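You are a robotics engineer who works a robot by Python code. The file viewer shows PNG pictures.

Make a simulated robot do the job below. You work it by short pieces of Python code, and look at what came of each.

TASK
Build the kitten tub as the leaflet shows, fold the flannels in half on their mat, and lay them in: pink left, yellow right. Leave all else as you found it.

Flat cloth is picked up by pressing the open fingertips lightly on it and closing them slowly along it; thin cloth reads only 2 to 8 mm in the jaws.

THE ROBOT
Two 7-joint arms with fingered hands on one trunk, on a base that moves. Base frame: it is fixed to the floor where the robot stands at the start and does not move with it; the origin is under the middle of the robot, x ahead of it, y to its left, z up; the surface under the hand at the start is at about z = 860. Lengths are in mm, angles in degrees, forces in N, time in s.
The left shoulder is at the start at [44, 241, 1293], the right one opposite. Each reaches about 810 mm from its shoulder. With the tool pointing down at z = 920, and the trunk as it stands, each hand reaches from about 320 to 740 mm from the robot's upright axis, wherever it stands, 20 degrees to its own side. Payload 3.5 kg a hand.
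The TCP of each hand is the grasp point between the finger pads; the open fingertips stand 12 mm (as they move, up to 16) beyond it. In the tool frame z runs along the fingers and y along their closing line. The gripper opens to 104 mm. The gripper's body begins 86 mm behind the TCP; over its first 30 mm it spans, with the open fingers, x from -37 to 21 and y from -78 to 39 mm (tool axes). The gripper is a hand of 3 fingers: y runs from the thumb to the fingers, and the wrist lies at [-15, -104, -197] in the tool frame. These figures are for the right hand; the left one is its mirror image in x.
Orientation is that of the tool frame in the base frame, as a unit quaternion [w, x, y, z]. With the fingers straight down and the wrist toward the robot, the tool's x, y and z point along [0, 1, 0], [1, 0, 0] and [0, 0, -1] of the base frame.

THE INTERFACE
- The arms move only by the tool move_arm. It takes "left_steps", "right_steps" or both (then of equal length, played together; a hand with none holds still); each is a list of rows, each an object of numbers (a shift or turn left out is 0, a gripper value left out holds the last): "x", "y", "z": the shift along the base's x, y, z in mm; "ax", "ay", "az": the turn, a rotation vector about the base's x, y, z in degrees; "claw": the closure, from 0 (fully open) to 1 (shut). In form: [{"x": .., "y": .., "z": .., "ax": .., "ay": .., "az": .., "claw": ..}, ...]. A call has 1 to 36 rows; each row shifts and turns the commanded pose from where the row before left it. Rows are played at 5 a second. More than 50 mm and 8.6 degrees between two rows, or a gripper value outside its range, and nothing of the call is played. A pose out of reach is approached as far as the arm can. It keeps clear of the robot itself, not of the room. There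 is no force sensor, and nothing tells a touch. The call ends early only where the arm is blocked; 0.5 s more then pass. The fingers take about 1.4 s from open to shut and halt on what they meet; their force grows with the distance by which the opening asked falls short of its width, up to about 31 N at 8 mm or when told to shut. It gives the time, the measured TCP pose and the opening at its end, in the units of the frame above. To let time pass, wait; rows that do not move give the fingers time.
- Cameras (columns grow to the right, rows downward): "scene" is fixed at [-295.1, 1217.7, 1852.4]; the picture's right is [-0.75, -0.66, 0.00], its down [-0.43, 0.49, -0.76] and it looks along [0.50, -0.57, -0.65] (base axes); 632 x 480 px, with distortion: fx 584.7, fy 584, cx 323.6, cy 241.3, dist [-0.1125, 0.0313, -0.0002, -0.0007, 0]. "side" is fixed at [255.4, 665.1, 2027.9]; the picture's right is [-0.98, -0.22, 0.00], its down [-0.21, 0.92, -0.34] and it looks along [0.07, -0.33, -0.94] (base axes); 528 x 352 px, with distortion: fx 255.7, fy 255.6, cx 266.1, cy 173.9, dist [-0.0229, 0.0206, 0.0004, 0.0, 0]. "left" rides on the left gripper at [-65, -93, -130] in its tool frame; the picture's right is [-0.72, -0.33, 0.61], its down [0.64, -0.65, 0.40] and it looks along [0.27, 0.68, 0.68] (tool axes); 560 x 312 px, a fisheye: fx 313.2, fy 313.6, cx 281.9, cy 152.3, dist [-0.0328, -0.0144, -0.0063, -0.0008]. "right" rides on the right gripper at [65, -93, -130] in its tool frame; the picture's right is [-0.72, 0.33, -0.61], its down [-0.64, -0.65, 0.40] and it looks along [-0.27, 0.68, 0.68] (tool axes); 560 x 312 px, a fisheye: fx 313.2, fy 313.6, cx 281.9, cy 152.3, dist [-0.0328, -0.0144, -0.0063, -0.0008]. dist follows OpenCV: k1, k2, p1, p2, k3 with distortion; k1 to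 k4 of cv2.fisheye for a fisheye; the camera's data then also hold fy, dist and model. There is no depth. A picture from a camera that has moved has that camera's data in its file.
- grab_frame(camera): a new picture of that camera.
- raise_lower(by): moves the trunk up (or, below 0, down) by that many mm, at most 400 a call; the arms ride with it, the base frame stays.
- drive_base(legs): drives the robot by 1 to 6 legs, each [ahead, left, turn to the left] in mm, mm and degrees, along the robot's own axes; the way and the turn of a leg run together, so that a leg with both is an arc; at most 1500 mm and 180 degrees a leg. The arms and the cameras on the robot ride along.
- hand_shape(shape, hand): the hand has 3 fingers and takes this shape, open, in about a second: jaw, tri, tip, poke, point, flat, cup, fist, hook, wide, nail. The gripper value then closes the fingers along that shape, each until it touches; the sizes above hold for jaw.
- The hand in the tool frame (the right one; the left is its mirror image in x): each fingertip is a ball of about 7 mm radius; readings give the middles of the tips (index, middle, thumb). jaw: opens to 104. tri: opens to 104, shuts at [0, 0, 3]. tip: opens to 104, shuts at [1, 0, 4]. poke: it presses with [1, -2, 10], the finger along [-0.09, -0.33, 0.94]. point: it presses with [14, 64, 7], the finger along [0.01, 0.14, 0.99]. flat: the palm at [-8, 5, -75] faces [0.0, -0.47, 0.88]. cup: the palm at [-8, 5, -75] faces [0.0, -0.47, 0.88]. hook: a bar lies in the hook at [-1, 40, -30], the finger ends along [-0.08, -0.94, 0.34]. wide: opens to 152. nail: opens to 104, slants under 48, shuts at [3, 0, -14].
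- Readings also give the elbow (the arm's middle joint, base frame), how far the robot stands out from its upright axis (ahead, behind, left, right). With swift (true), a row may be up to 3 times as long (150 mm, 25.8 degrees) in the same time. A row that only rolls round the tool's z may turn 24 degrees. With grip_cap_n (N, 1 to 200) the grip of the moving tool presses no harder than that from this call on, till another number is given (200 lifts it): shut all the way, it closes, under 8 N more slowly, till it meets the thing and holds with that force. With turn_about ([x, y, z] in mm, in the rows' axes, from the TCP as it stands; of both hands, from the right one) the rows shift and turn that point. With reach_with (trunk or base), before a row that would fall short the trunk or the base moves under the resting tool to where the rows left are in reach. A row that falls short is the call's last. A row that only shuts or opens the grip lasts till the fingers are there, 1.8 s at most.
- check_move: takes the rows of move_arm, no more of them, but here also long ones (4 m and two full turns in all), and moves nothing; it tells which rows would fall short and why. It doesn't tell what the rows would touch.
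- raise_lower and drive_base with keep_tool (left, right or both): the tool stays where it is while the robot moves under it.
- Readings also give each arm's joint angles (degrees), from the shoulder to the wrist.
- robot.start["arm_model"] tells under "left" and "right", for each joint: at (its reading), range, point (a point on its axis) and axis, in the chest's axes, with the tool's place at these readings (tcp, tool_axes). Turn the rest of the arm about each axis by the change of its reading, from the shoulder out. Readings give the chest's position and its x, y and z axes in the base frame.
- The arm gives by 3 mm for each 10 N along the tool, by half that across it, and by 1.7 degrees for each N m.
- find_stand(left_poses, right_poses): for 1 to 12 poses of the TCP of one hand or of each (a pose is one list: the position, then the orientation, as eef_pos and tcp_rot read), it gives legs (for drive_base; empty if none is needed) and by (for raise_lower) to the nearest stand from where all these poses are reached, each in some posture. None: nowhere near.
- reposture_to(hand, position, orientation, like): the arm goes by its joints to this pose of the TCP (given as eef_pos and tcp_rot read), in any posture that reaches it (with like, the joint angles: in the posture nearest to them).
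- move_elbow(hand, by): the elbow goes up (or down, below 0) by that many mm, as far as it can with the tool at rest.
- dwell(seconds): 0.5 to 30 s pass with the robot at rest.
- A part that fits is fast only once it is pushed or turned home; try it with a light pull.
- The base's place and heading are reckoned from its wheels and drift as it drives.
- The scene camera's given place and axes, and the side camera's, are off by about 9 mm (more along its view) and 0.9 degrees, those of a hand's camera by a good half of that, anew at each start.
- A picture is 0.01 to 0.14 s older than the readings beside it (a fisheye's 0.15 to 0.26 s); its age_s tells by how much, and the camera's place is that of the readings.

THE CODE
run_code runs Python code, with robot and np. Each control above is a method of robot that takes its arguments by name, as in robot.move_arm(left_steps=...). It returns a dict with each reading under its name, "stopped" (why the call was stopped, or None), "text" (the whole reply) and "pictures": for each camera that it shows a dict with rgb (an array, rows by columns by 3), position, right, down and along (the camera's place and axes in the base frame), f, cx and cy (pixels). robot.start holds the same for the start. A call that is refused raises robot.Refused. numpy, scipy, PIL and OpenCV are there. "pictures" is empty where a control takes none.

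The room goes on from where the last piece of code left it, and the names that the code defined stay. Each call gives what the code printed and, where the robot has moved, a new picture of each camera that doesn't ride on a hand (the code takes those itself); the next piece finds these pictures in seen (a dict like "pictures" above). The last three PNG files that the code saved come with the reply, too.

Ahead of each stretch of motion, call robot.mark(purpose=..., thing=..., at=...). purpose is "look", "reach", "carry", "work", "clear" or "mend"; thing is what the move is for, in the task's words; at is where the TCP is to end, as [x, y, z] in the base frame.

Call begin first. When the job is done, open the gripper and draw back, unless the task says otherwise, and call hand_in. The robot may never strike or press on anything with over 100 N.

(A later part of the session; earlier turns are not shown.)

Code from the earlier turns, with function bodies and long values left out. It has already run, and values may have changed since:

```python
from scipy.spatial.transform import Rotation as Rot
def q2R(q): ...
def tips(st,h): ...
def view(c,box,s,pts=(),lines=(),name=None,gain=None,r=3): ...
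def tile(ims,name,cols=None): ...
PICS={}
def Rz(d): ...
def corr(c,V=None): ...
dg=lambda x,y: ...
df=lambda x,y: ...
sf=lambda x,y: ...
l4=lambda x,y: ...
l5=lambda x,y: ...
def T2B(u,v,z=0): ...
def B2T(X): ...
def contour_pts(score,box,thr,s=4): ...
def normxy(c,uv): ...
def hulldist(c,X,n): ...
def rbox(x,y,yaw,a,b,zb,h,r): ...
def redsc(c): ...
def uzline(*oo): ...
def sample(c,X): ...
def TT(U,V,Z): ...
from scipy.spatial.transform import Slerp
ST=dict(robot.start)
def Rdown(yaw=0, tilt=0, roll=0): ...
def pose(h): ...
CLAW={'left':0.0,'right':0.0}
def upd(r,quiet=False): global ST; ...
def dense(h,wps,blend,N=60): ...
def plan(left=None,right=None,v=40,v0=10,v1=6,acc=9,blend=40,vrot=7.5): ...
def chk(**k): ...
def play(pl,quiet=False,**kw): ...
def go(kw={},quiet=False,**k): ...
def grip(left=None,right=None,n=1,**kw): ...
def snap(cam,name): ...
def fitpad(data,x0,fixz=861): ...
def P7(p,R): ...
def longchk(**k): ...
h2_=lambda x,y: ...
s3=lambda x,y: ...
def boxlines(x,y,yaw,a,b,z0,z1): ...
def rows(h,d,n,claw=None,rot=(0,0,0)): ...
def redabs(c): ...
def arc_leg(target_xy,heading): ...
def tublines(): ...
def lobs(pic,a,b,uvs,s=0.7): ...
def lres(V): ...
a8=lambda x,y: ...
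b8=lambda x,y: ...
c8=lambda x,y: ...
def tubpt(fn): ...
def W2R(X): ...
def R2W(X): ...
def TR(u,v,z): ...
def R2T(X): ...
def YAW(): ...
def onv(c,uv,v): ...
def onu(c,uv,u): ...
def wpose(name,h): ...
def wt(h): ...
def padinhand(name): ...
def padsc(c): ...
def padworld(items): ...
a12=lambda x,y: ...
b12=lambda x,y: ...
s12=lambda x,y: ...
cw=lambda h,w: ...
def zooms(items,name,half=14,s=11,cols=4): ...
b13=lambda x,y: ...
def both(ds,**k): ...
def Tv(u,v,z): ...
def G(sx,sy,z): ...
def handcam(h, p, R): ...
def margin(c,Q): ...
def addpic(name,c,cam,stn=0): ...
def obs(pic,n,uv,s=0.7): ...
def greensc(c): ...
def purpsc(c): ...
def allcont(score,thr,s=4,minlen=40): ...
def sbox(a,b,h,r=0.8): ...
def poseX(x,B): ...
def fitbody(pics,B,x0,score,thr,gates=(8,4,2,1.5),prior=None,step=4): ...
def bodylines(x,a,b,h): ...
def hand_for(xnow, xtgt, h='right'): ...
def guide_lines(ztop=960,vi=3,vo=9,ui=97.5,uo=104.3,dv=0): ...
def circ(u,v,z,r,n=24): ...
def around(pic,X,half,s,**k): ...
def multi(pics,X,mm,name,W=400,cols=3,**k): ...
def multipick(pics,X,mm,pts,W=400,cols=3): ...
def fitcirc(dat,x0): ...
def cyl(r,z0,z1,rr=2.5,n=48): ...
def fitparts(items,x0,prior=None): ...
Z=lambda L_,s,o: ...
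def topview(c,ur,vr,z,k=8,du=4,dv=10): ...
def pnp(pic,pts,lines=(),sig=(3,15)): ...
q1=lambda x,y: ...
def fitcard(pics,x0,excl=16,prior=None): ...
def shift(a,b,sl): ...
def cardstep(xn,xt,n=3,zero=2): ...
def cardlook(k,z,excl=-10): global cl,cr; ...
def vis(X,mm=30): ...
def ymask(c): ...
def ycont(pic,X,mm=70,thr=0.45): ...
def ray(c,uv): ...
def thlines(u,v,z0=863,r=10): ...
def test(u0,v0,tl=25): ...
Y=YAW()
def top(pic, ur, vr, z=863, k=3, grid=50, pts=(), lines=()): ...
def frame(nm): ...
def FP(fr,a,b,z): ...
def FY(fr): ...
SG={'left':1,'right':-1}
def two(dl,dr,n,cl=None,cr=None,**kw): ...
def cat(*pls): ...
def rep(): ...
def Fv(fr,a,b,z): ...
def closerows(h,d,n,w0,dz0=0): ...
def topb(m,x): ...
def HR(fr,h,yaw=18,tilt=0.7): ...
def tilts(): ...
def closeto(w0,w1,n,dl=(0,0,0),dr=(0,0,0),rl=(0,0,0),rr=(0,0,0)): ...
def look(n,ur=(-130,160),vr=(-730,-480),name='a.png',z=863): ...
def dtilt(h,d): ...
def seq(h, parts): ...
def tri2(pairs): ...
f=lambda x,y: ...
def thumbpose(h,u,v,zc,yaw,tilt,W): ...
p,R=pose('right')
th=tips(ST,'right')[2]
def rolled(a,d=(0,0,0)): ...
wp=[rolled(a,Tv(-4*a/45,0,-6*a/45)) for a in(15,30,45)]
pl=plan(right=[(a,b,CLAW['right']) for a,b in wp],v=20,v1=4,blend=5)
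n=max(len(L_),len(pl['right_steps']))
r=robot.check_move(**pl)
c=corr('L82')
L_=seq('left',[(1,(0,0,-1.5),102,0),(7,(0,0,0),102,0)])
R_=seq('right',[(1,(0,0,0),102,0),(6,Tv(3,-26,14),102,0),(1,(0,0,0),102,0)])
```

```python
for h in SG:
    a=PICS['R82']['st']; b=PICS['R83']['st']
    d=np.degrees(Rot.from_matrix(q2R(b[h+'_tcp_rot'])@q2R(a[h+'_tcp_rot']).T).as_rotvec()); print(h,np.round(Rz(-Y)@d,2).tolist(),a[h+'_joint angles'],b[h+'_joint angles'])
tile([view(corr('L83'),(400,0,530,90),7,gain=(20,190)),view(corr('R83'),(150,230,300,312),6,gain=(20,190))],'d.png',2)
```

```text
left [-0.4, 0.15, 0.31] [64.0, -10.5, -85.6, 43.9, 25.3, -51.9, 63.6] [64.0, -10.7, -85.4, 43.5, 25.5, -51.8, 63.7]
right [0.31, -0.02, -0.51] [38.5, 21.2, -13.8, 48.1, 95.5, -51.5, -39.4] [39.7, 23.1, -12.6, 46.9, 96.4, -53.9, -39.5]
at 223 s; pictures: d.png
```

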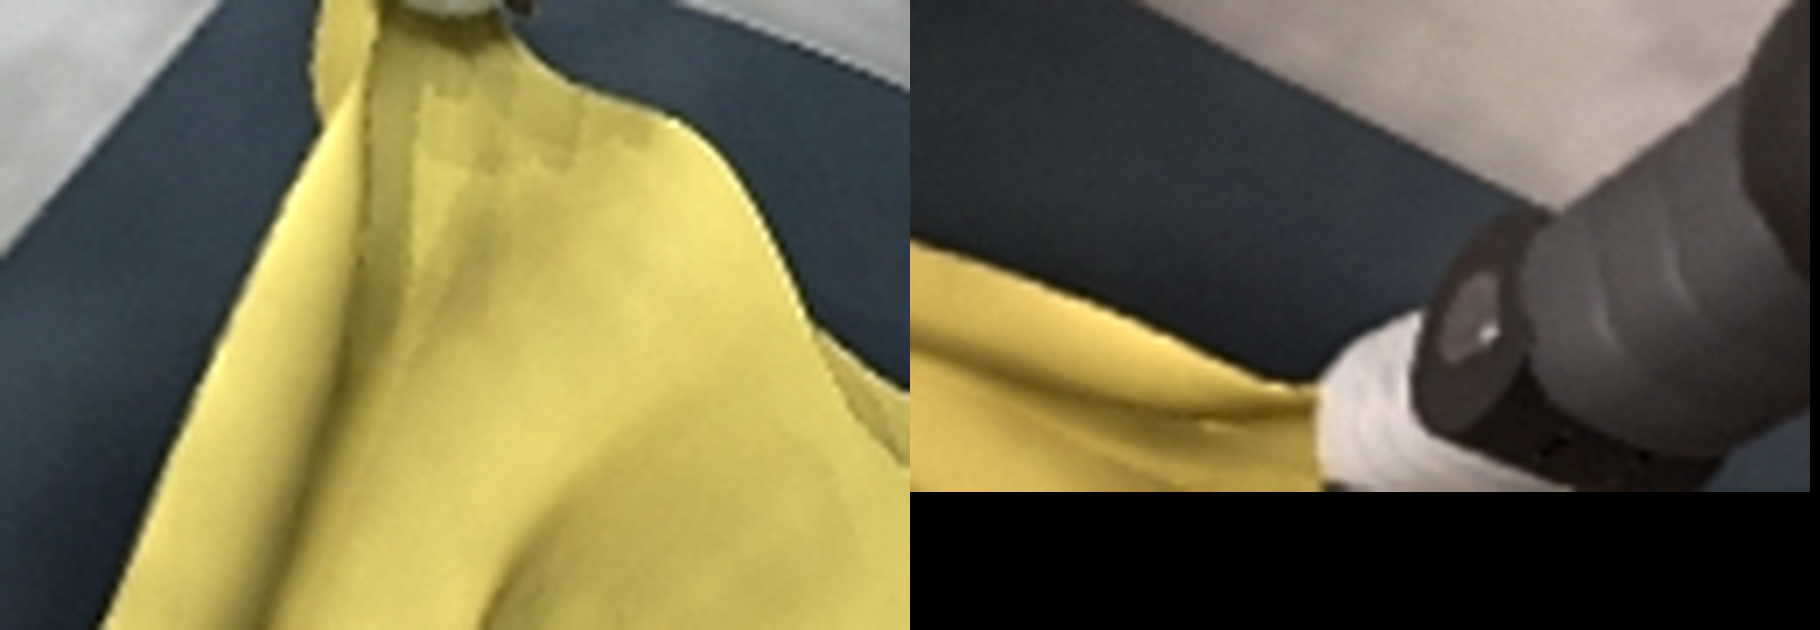

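```python
p0=R2T(pose('right')[0])
L_=seq('left',[(1,(0,0,-1.0),102,0),(7,(0,0,0),102,0)])
R_=seq('right',[(5,Tv(2,-12,9),102,0),(3,(0,0,0),102,0)])
play(dict(left_steps=L_,right_steps=R_),quiet=True); rep(); tilts(); print(R2T(pose('right')[0])-p0)
look(84,name='f.png',vr=(-750,-500))
for h in SG:
    a=PICS['R82']['st']; b=PICS['R84']['st']
    d=np.degrees(Rot.from_matrix(q2R(b[h+'_tcp_rot'])@q2R(a[h+'_tcp_rot']).T).as_rotvec()); print(h,np.round(Rz(-Y)@d,2).tolist())
```

```text
left [ 105.8 -561.3  878.2] w 97.3 tips z [877.2 877.8 874. ] [[-6.6, 53.5, 4.2], [11.2, 58.8, 3.7], [1.3, -59.4, 0.7]]
right [ 140.4 -710.4  935.8] w 104.9 tips z [956.1 943.3 919.7] [[6.3, 57.7, 2.5], [-11.0, 57.6, 4.4], [2.6, -54.1, 1.6]]
[('left', 3.33), ('right', 18.01)]
[  2.3 -10.7   9.9]
left [-0.39, 0.15, 0.15]
right [0.32, 0.08, -0.36]
at 227 s; pictures: scene, side, f.png
```

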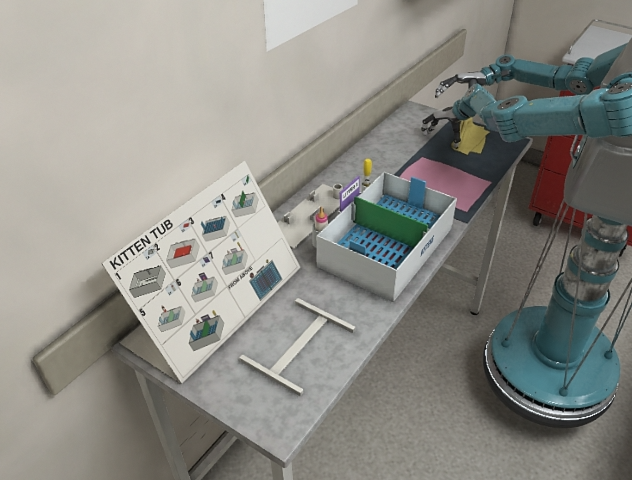

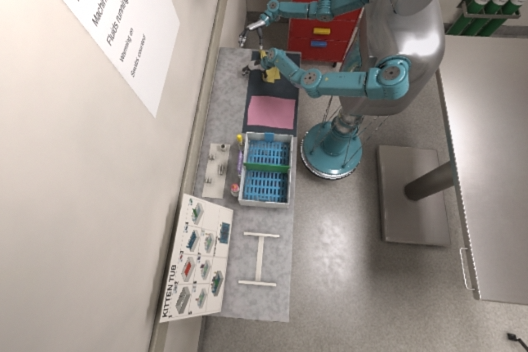

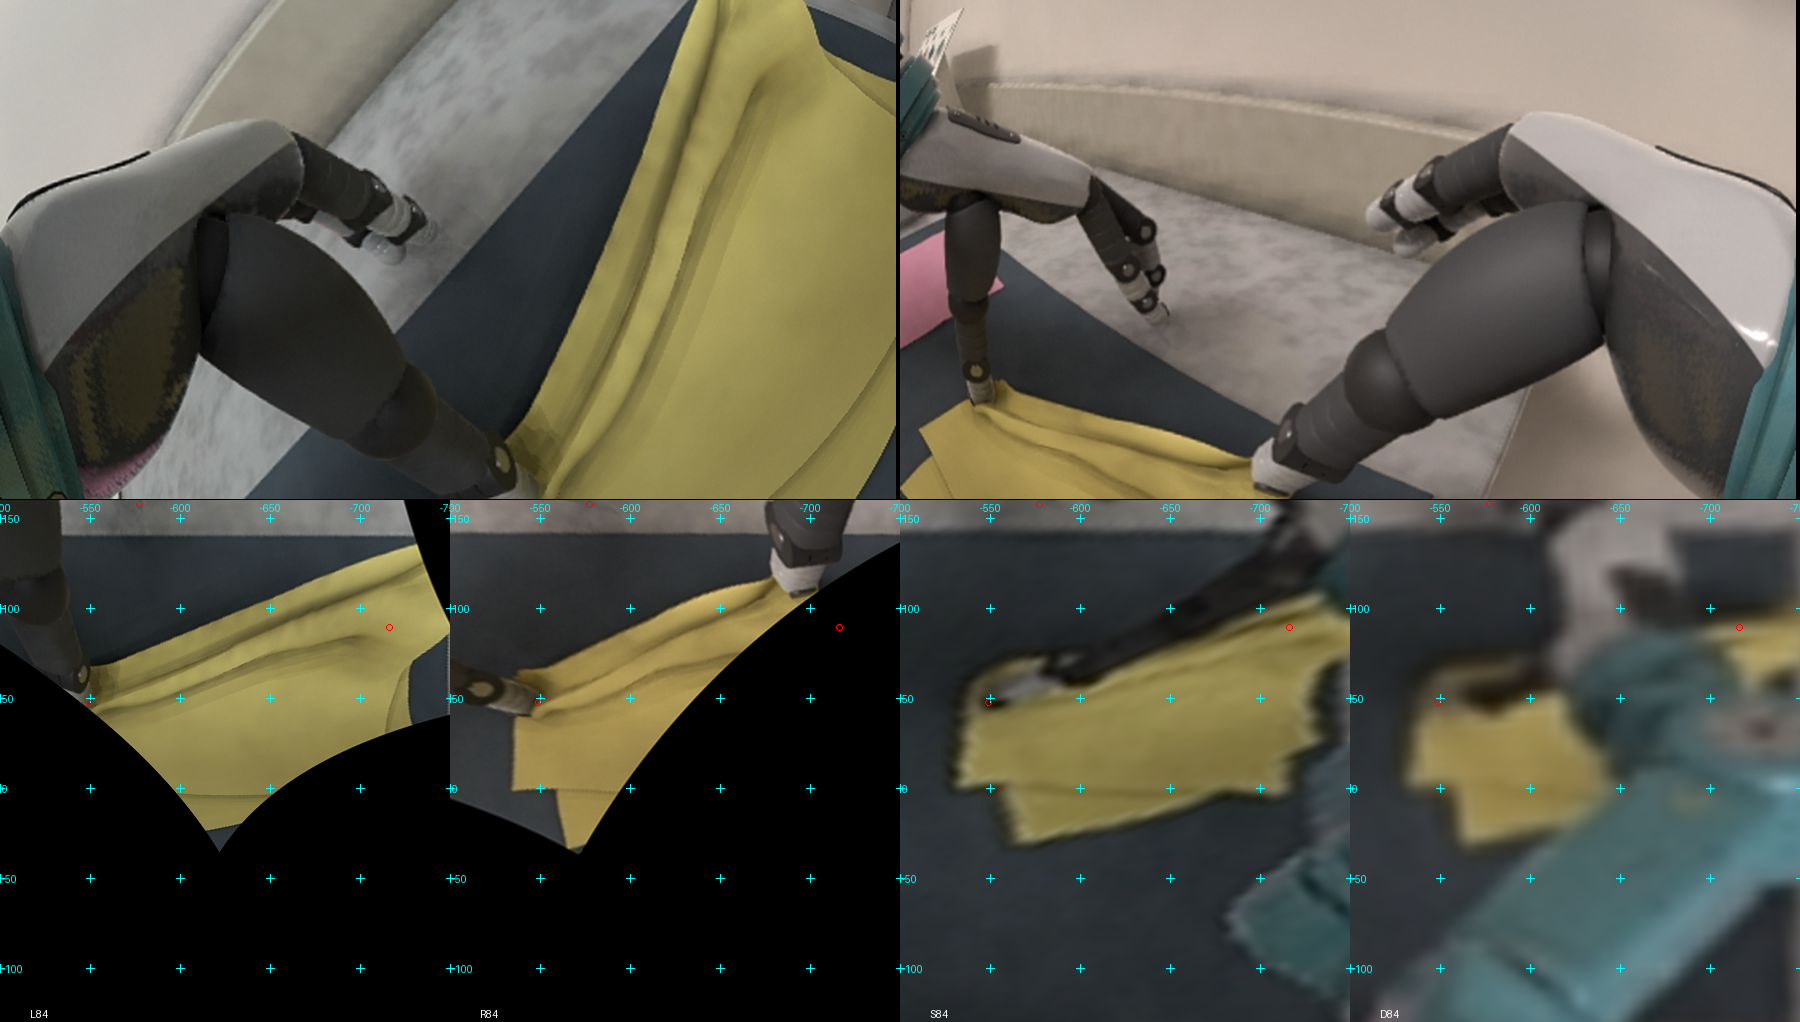

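```python
p,R=pose('left'); pr,Rr=pose('right')
Rl=Rdown(Y-10,1.5)
mv=dict(left=[(p+[0,0,20],R,cw('left',100)),(TR(61,-566,897),Rl,cw('left',40)),(TR(60,-566,884),Rl,cw('left',38))],
        right=[(pr+Tv(-1,5,-10),Rr,cw('right',102)),(pr+Tv(-3,9,-24),Rr,cw('right',102)),(pr+Tv(-3,9,-25),Rr,cw('right',102))])
go(**mv,v=20,v1=3,blend=8,quiet=True); rep()
look(85,name='g.png',vr=(-750,-500))
```

```text
left [  61.6 -563.2  877.2] w 36.8 tips z [874.7 874.3 872.7] [[-5.6, 23.9, 3.4], [11.0, 25.7, 4.0], [0.8, -26.4, 3.5]]
right [ 136.7 -706.5  911.3] w 104.4 tips z [931.4 918.6 892.2] [[6.3, 57.7, 2.5], [-11.0, 57.6, 4.4], [-0.1, -57.7, 2.0]]
at 231 s; pictures: scene, side, g.png
```

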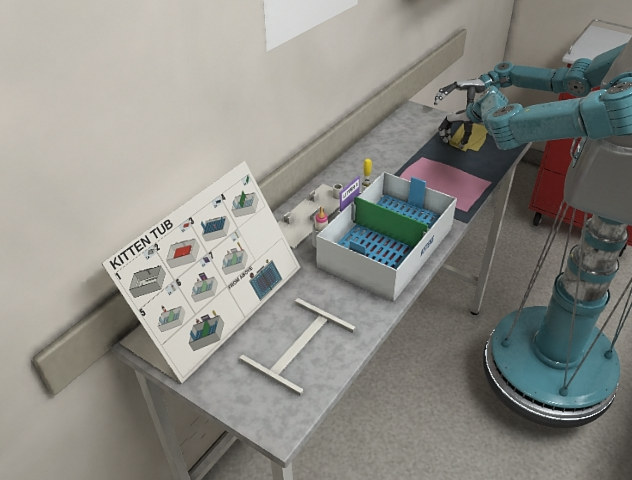

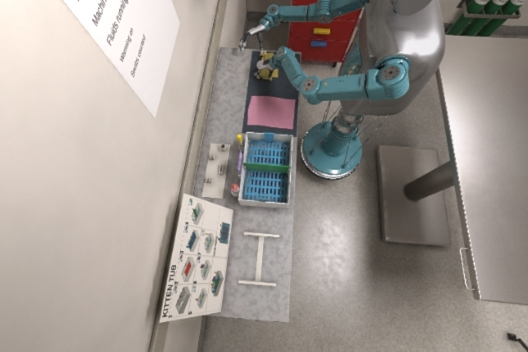

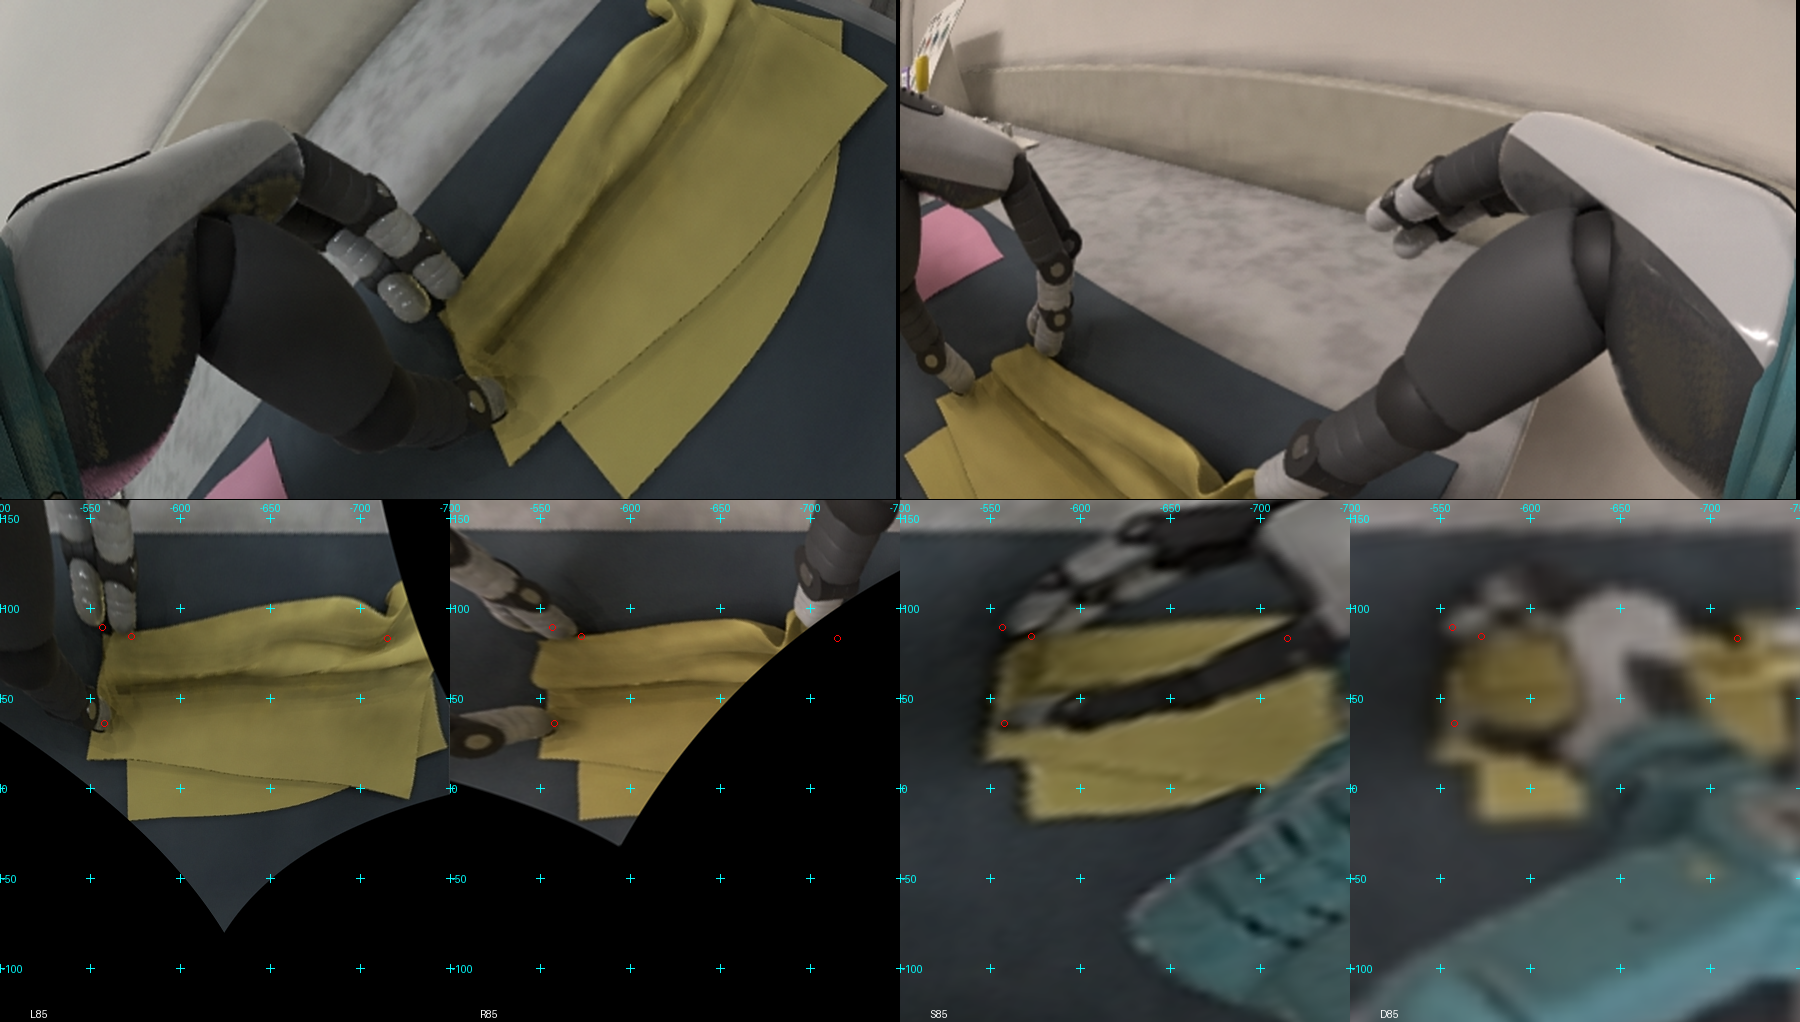

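```python
L_=seq('left',[(1,Tv(2,0,12),38,0),(2,Tv(6,-16,0),36,0),(2,Tv(0,0,-11),36,0),(1,(0,0,-3),36,0),(6,Tv(-4,0,0),6,0),(1,(0,0,0),0,0),(1,(0,0,0),0,0)])
play(dict(left_steps=L_),quiet=True,grip_cap_n=14); rep(); tilts()
play(dict(left_steps=seq('left',[(3,Tv(0,6,18),0,0),(1,(0,0,0),0,0)])),quiet=True); rep()
cL=snap('left','L86'); cR=snap('right','R86')
tile([view(cL,(0,0,560,312),1.6),view(cR,(0,0,560,312),1.6)],'h.png',2)
```

```text
left [  65.9 -578.   878.6] w 9.6 tips z [875.6 876.8 878.2] [[-4.5, 10.0, 3.4], [10.6, 8.3, 2.2], [-0.7, -5.1, 0.2]]
right [ 136.6 -706.4  911.4] w 104.4 tips z [931.5 918.7 892.3] [[6.3, 57.7, 2.5], [-11.0, 57.6, 4.4], [-0.1, -57.7, 2.0]]
[('left', 2.27), ('right', 17.8)]
left [  63.5 -572.1  894. ] w 6.8 tips z [891.6 891.9 892.7] [[-7.7, 9.0, 2.7], [11.5, 7.2, 2.5], [-1.2, -4.1, 1.1]]
right [ 136.7 -706.4  911.4] w 104.4 tips z [931.5 918.7 892.3] [[6.3, 57.7, 2.5], [-11.0, 57.6, 4.4], [-0.1, -57.7, 2.0]]
at 237 s; pictures: scene, side, h.png
```

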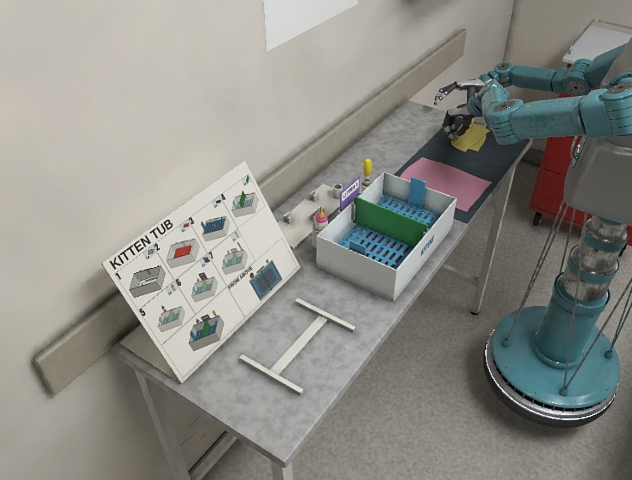

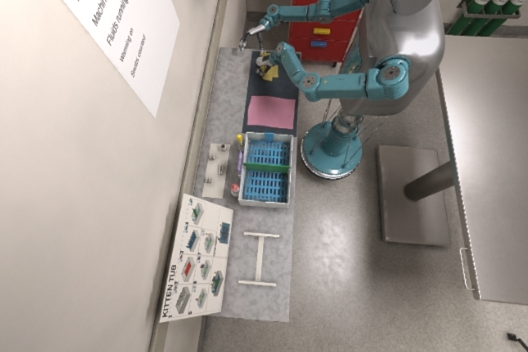

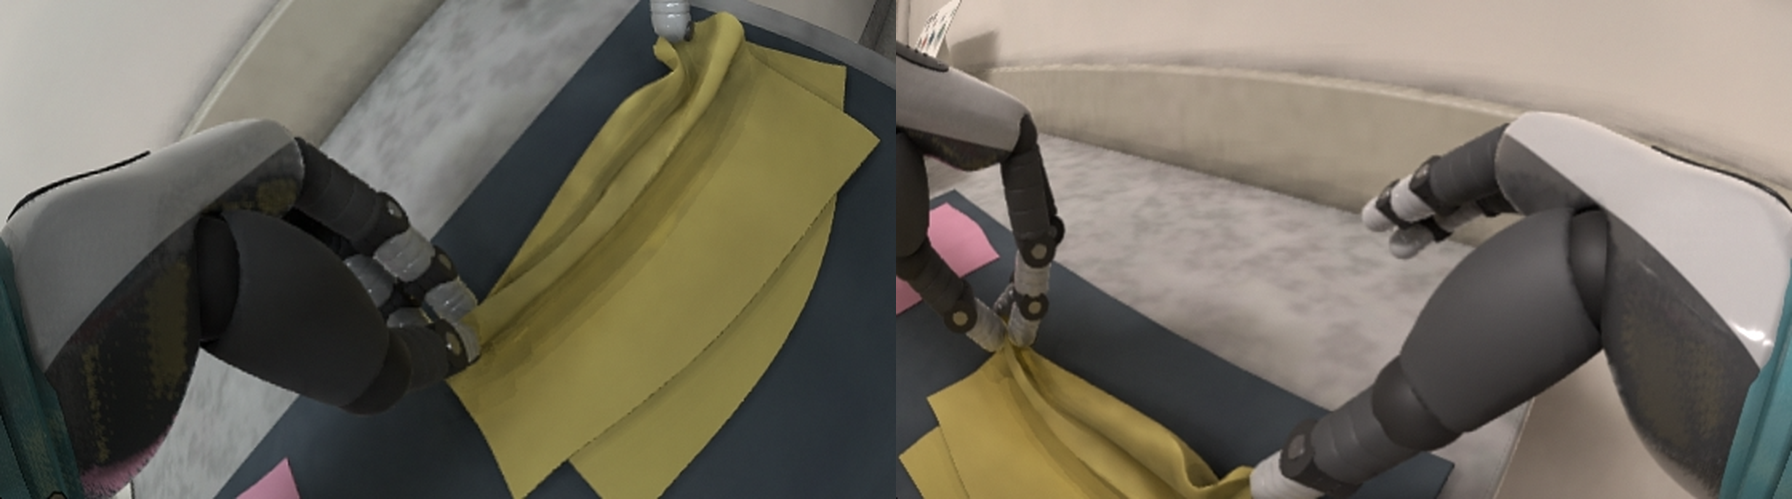

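```python
p,R=pose('right'); th=tips(ST,'right')[2]
Q=Rot.from_rotvec(np.radians(20)*Tv(1,0,0)).as_matrix(); R2=Q@R
tgt=TR(74,-684,942); pr=tgt-R2@np.array([0,-42,2.4])
pl_,Rl=pose('left')
mv=dict(right=[(pr,R2,cw('right',70))],left=[(TR(62,-540,884),Rl,1.0)])
r=chk(**mv,v=12,v0=5,v1=3)
if 'every row' in r['text']:
    go(**mv,v=12,v0=5,v1=3,quiet=True); rep(); print(R2T(tips(ST,'right')[2]), np.linalg.norm(tips(ST,'right')[2]-tips(ST,'left').mean(0)))
    base=pose('right')
    cL=snap('left','L87'); cR=snap('right','R87'); cS=snap('scene','S87')
    tile([view(cL,(0,0,560,312),1.6),view(cR,(0,0,560,312),1.6),view(cS,(420,80,520,170),6)],'a.png',2)
```

```text
rows [6, 6]
every row is in reach
left fingertips at the last pose, as now bent (base frame): [[497.0, -252.0, 880.0], [494.0, -236.0, 882.0], [484.0, -246.0, 883.0]]
right fingertips at the last pose, as now bent (base frame): [[610.0, -362.0, 981.0], [616.0, -367.0, 967.0], [506.0, -389.0, 936.0]]
left [  64.2 -540.5  885.4] w 3.8 tips z [882.  883.6 884.1] [[-5.7, 9.1, 3.7], [9.5, 6.5, 2.1], [-0.3, -4.3, 1.1]]
right [ 113.3 -682.1  957.8] w 71.7 tips z [977.9 961.7 942.7] [[7.1, 47.4, 6.0], [-10.6, 41.3, 3.7], [-0.9, -36.4, 4.3]]
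[  80.  -680.8  942.7] 153.26091372706293
at 243 s; pictures: scene, side, a.png
```

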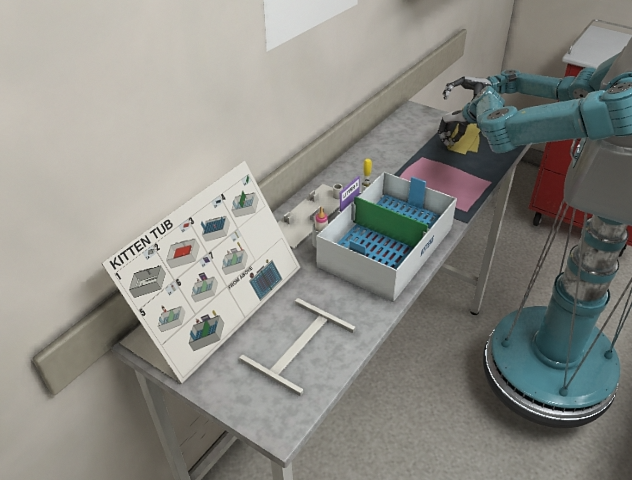

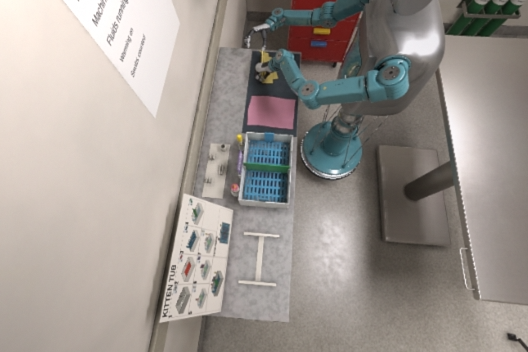

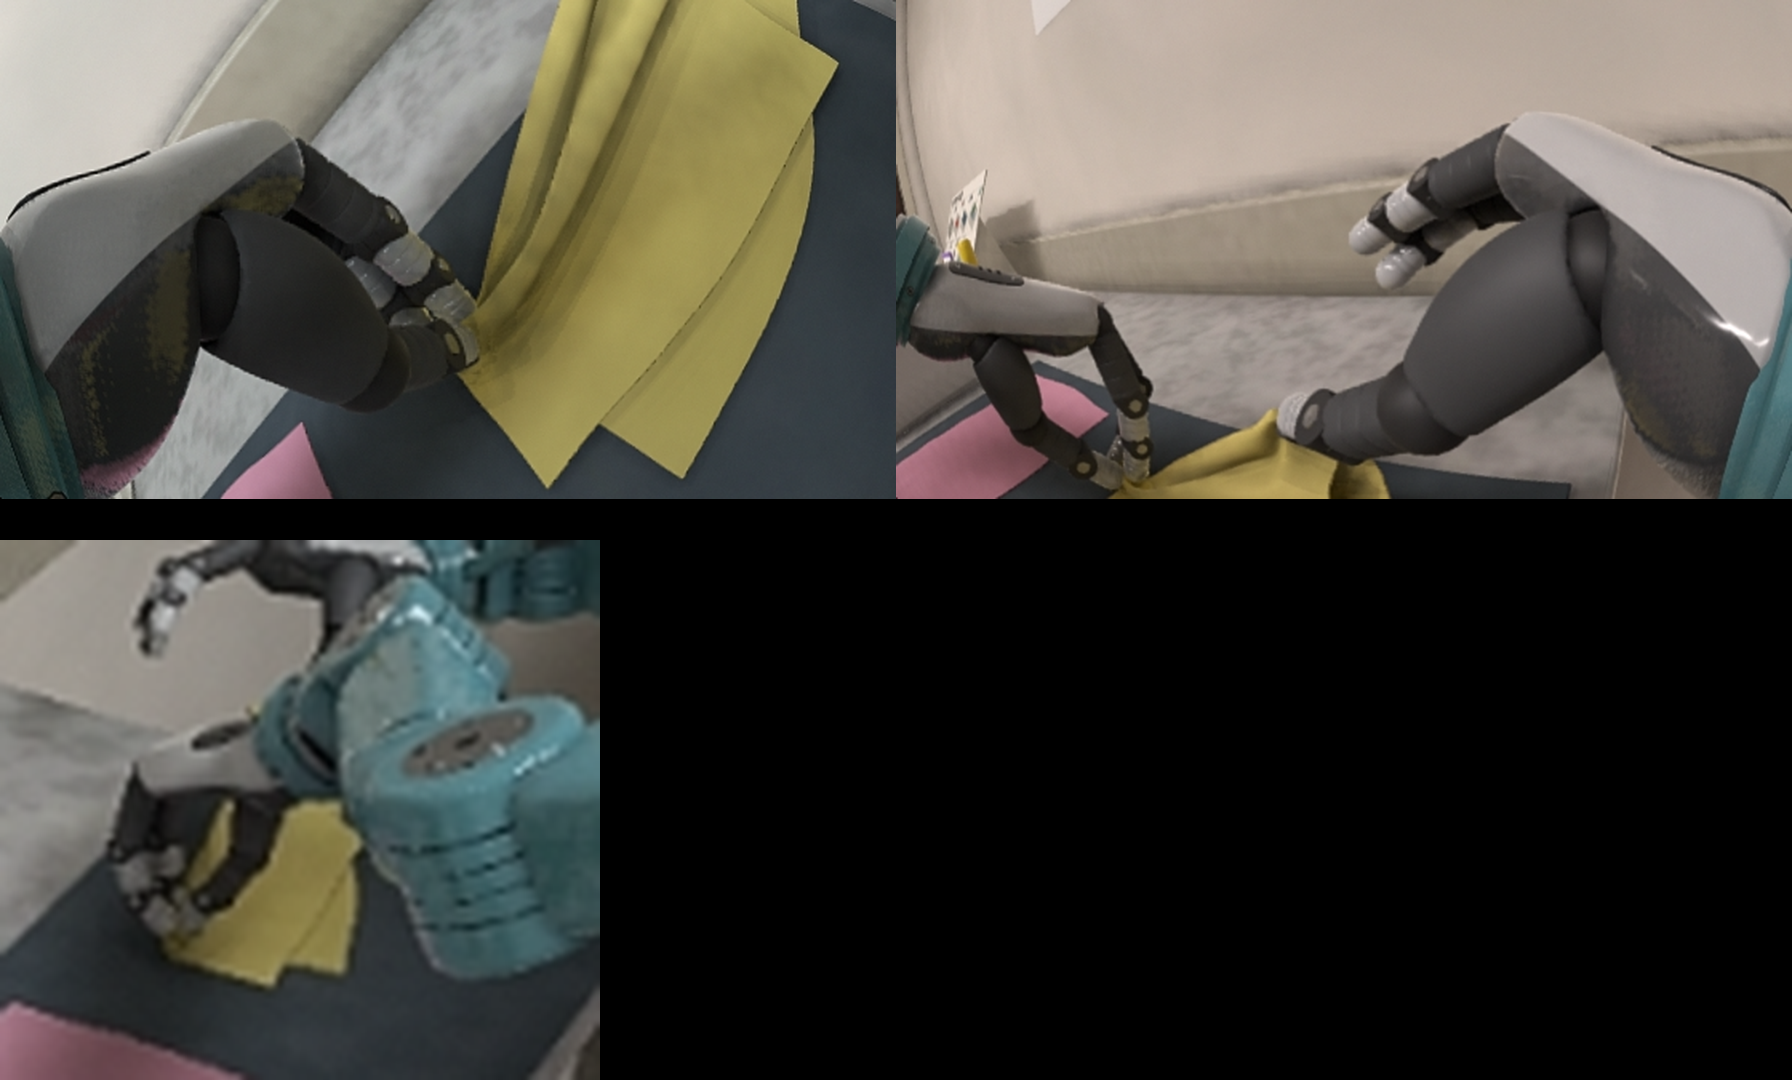

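```python
p0=R2T(pose('right')[0])
play(dict(right_steps=seq('right',[(3,Tv(3,-22,9),70,0),(1,(0,0,0),70,0)])),quiet=True); rep(); print(R2T(pose('right')[0])-p0)
print(np.round(Rz(-Y)@np.degrees(Rot.from_matrix(pose('right')[1]@base[1].T).as_rotvec()),2).tolist())
cL=snap('left','L88'); cR=snap('right','R88')
tile([view(cL,(0,0,560,312),1.6),view(cR,(0,0,560,312),1.6)],'b.png',2)
```

```text
left [  64.4 -543.2  887. ] w 3.8 tips z [883.7 885.2 885.5] [[-5.7, 9.1, 3.7], [9.5, 6.5, 2.1], [-0.7, -4.1, 1.3]]
right [ 115.8 -701.1  965. ] w 68.4 tips z [983.6 969.  948.5] [[6.3, 42.4, 4.2], [-10.6, 41.3, 3.7], [0.0, -44.1, 2.7]]
[  2.4 -18.9   7.2]
[0.08, -0.2, -0.12]
at 245 s; pictures: scene, side, b.png
```

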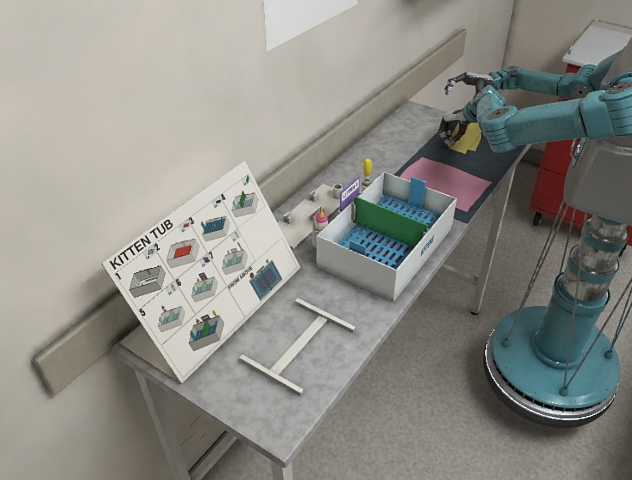

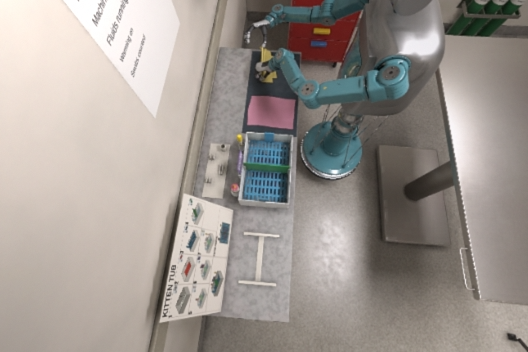

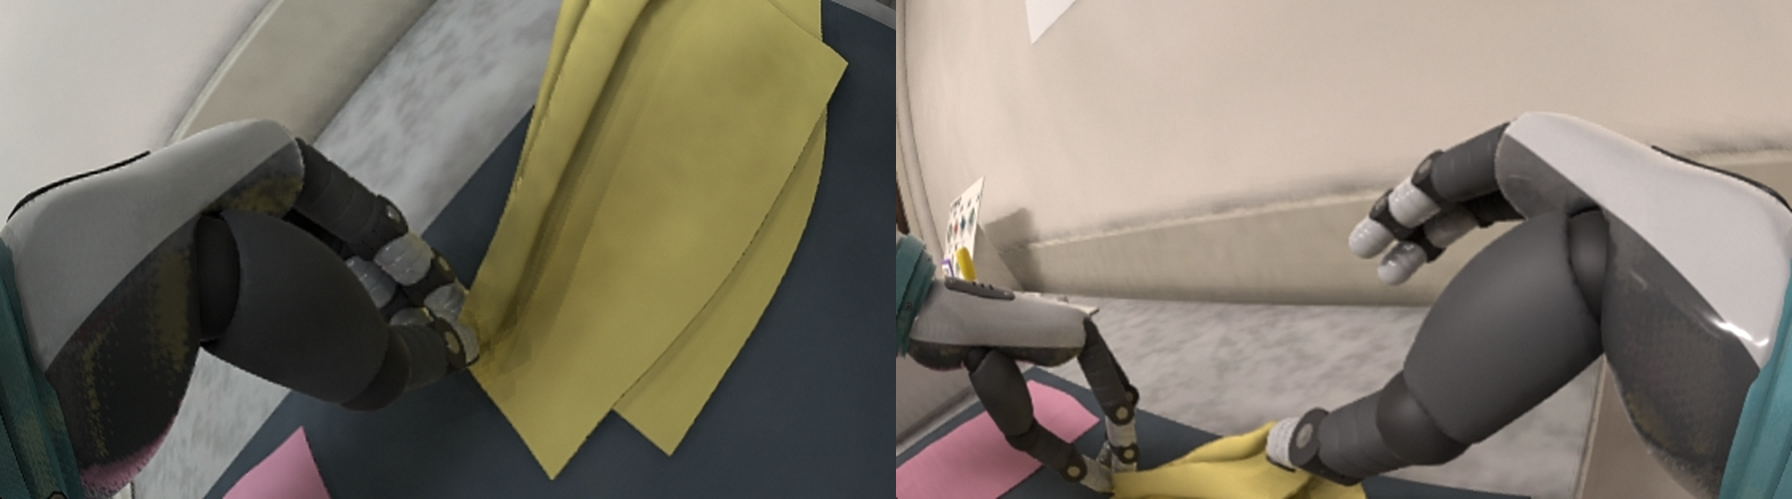

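```python
p,R=pose('right'); th=tips(ST,'right')[2]; lp=tips(ST,'left').mean(0); print(R2T(th),np.linalg.norm(th-lp))
R3=Rdown(Y+105,8); off_=np.array([0,-42,2.4])
sl=Slerp([0,1],Rot.from_matrix([R,R3]))
wp=[]
for t,T_ in[(0.25,(76,-692,940)),(0.5,(76,-693,930)),(0.75,(76,-694,922)),(1,(76,-696,916))]:
    Rk=sl(t).as_matrix(); wp.append((TR(*T_)-Rk@off_,Rk,cw('right',70)))
r=chk(right=wp,v=30,v0=10,v1=6,blend=5)
if 'every row' in r['text']:
    go(right=wp,v=30,v0=10,v1=6,blend=5,quiet=True); rep(); print(R2T(tips(ST,'right')[2]), np.linalg.norm(tips(ST,'right')[2]-tips(ST,'left').mean(0)))
    base=pose('right')
    cL=snap('left','L89'); cR=snap('right','R89')
    tile([view(cL,(0,0,560,312),1.6),view(cR,(0,0,560,312),1.6)],'c.png',2)
```

```text
[  74.8 -701.1  948.5] 170.6770008479942
rows [16]
right hand would fall short: row 5, 6, 7, 8, 9, 10, 11, 12, 13, 14 (row 5: the arm is stretched; short by 4.0 mm and 6.0 degrees; another posture of the arm reaches the last pose; with reach_with the robot looks for a place from which the rows are in reach)
right fingertips at the last pose, as now bent (base frame): [[486.0, -328.0, 927.0], [502.0, -321.0, 927.0], [526.0, -403.0, 917.0]]
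at 245 s; pictures: scene, side
```

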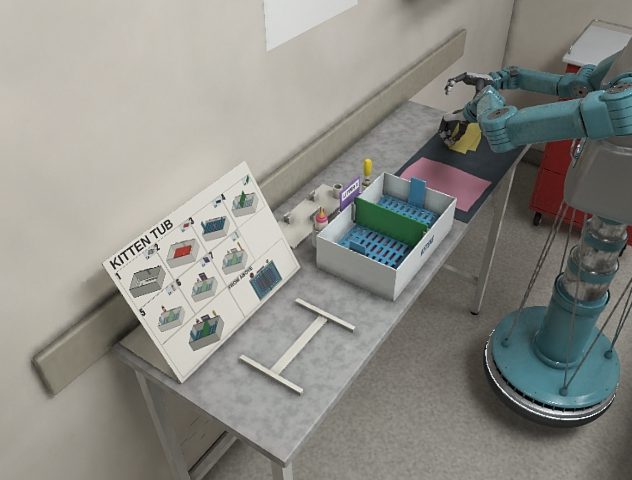

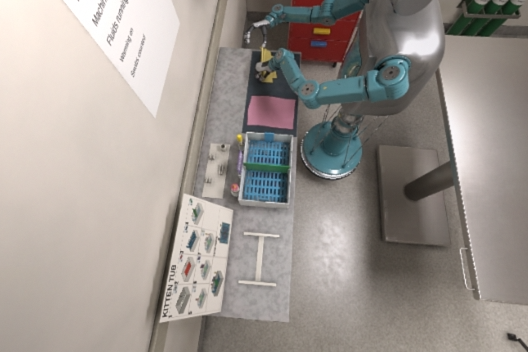

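```python
def via(Ra,Rb,Ta,Tb,n):
    sl=Slerp([0,1],Rot.from_matrix([Ra,Rb])); out=[]
    for i in range(1,n+1):
        t=i/n; Rk=sl(t).as_matrix(); out.append((TR(*(np.array(Ta)*(1-t)+np.array(Tb)*t))-Rk@off_,Rk,cw('right',70)))
    return out
Rm=Rdown(Y+45,8,0); R3=Rdown(Y+100,8)
Rm=Rot.from_rotvec(np.radians(12)*Tv(1,0,0)).as_matrix()@Rm
wp=via(R,Rm,R2T(th),(66,-694,925),3)+via(Rm,R3,(66,-694,925),(62,-698,914),3)
r=chk(right=wp,v=30,v0=10,v1=6,blend=10)
if 'every row' in r['text']:
    go(right=wp,v=30,v0=10,v1=6,blend=10,quiet=True); rep(); print(R2T(tips(ST,'right')[2]), np.linalg.norm(tips(ST,'right')[2]-tips(ST,'left').mean(0)))
    base=pose('right')
    cL=snap('left','L89'); cR=snap('right','R89')
    tile([view(cL,(0,0,560,312),1.6),view(cR,(0,0,560,312),1.6)],'c.png',2)
```

```text
rows [17]
every row is in reach
right fingertips at the last pose, as now bent (base frame): [[479.0, -329.0, 925.0], [495.0, -323.0, 925.0], [512.0, -407.0, 915.0]]
left [  64.8 -540.7  885.3] w 3.8 tips z [881.9 883.5 884.4] [[-5.7, 9.1, 3.7], [9.5, 6.5, 2.1], [-0.3, -3.9, 0.7]]
right [  55.8 -661.   925. ] w 68.7 tips z [926.7 927.  916.9] [[6.3, 42.4, 4.2], [-10.6, 41.3, 3.7], [-0.9, -42.5, 2.3]]
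[  63.7 -702.   916.9] 165.3141926404548
at 249 s; pictures: scene, side, c.png
```

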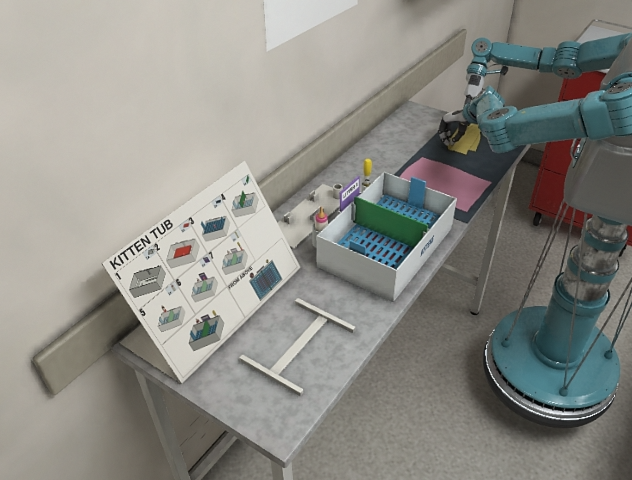

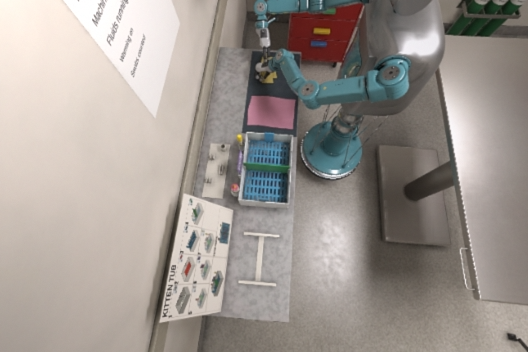

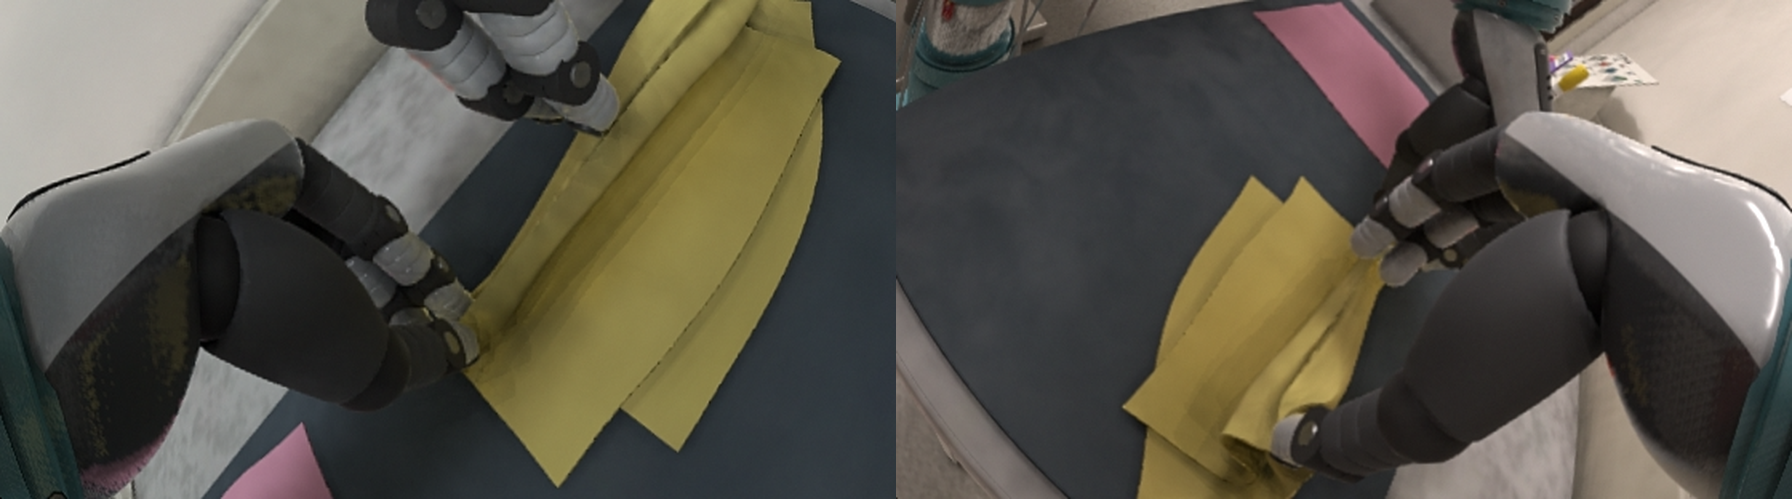

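```python
view(corr('R89'),(190,210,310,312),7,name='d.png',gain=(20,190))
p0=R2T(pose('right')[0])
play(dict(right_steps=seq('right',[(3,Tv(0,-22,0),70,0),(8,(0,0,0),70,0)])),quiet=True); rep(); print(R2T(pose('right')[0])-p0)
print(np.round(Rz(-Y)@np.degrees(Rot.from_matrix(pose('right')[1]@base[1].T).as_rotvec()),2).tolist())
cL=snap('left','L90'); cR=snap('right','R90')
tile([view(cL,(0,0,560,312),1.6),view(cR,(0,0,560,312),1.6)],'f.png',2)
```

```text
left [  64.9 -540.2  885.2] w 3.8 tips z [881.8 883.4 884.3] [[-5.7, 9.1, 3.7], [9.5, 6.5, 2.1], [-0.3, -3.9, 0.7]]
right [  55.6 -682.7  924.1] w 69.8 tips z [925.7 926.  914.7] [[6.3, 42.4, 4.2], [-10.6, 41.3, 3.7], [-0.1, -43.4, 3.6]]
[ -0.1 -21.8  -0.9]
[-0.11, -0.11, -0.01]
at 252 s; pictures: scene, side, d.png, f.png
```

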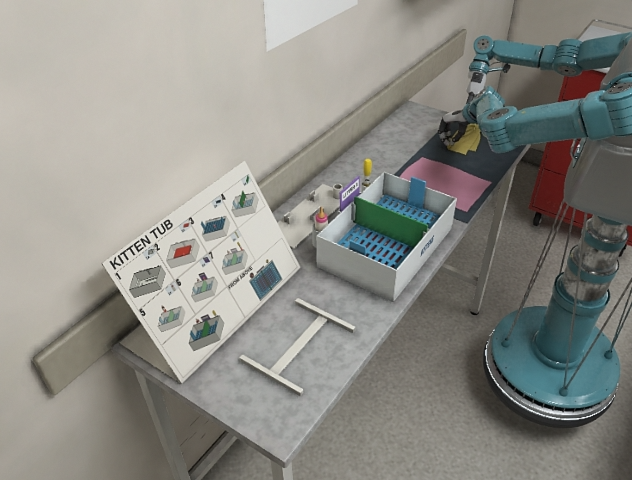

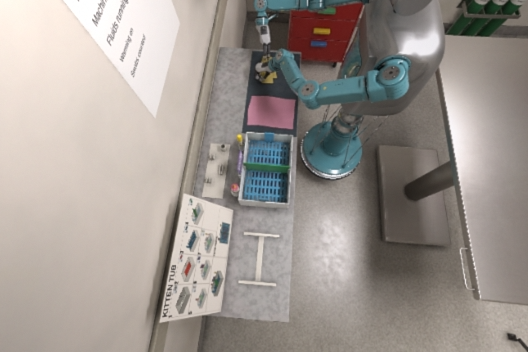

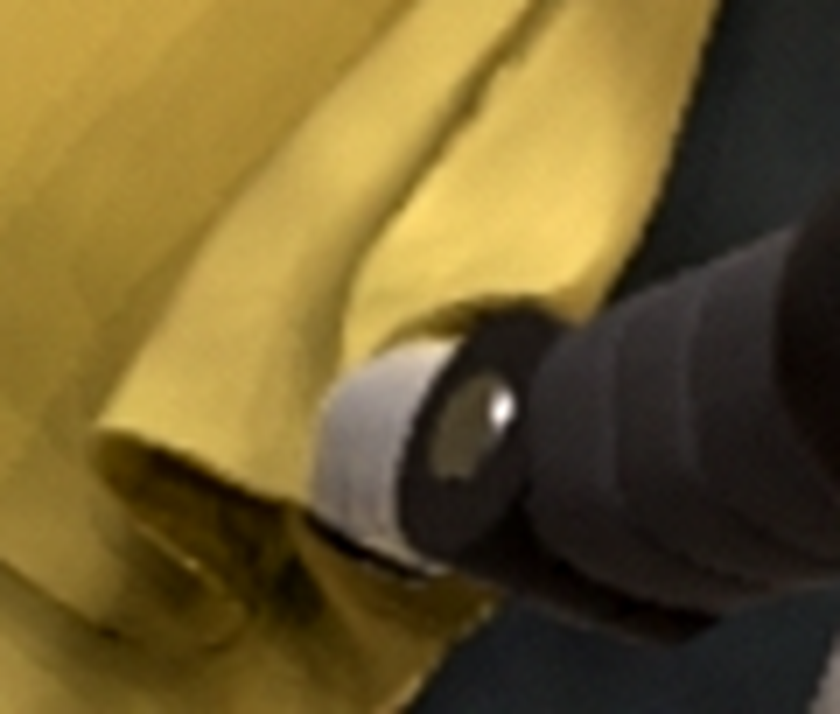

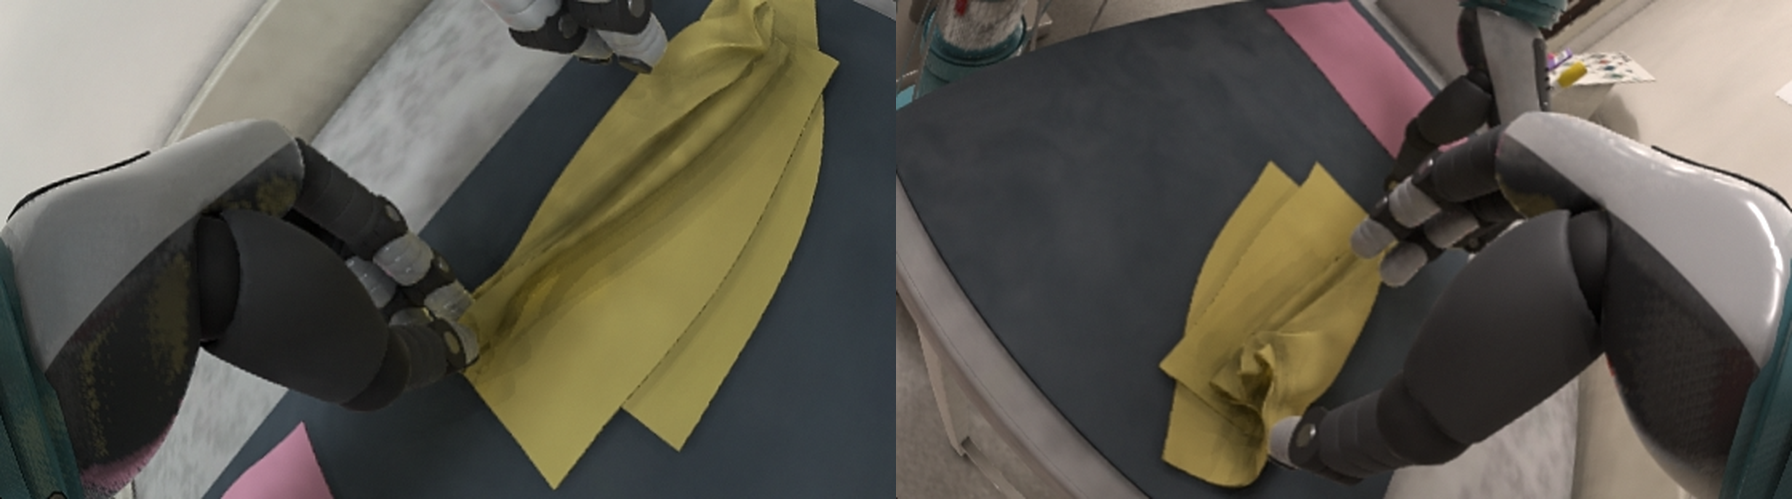

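```python
cS=snap('scene','S90')
tile([top(c,(-80,130),(-750,-490),z=864,k=2.3) for c in('L90','R90','S90')],'g.png',3)
```

```text
at 252 s; pictures: g.png
```

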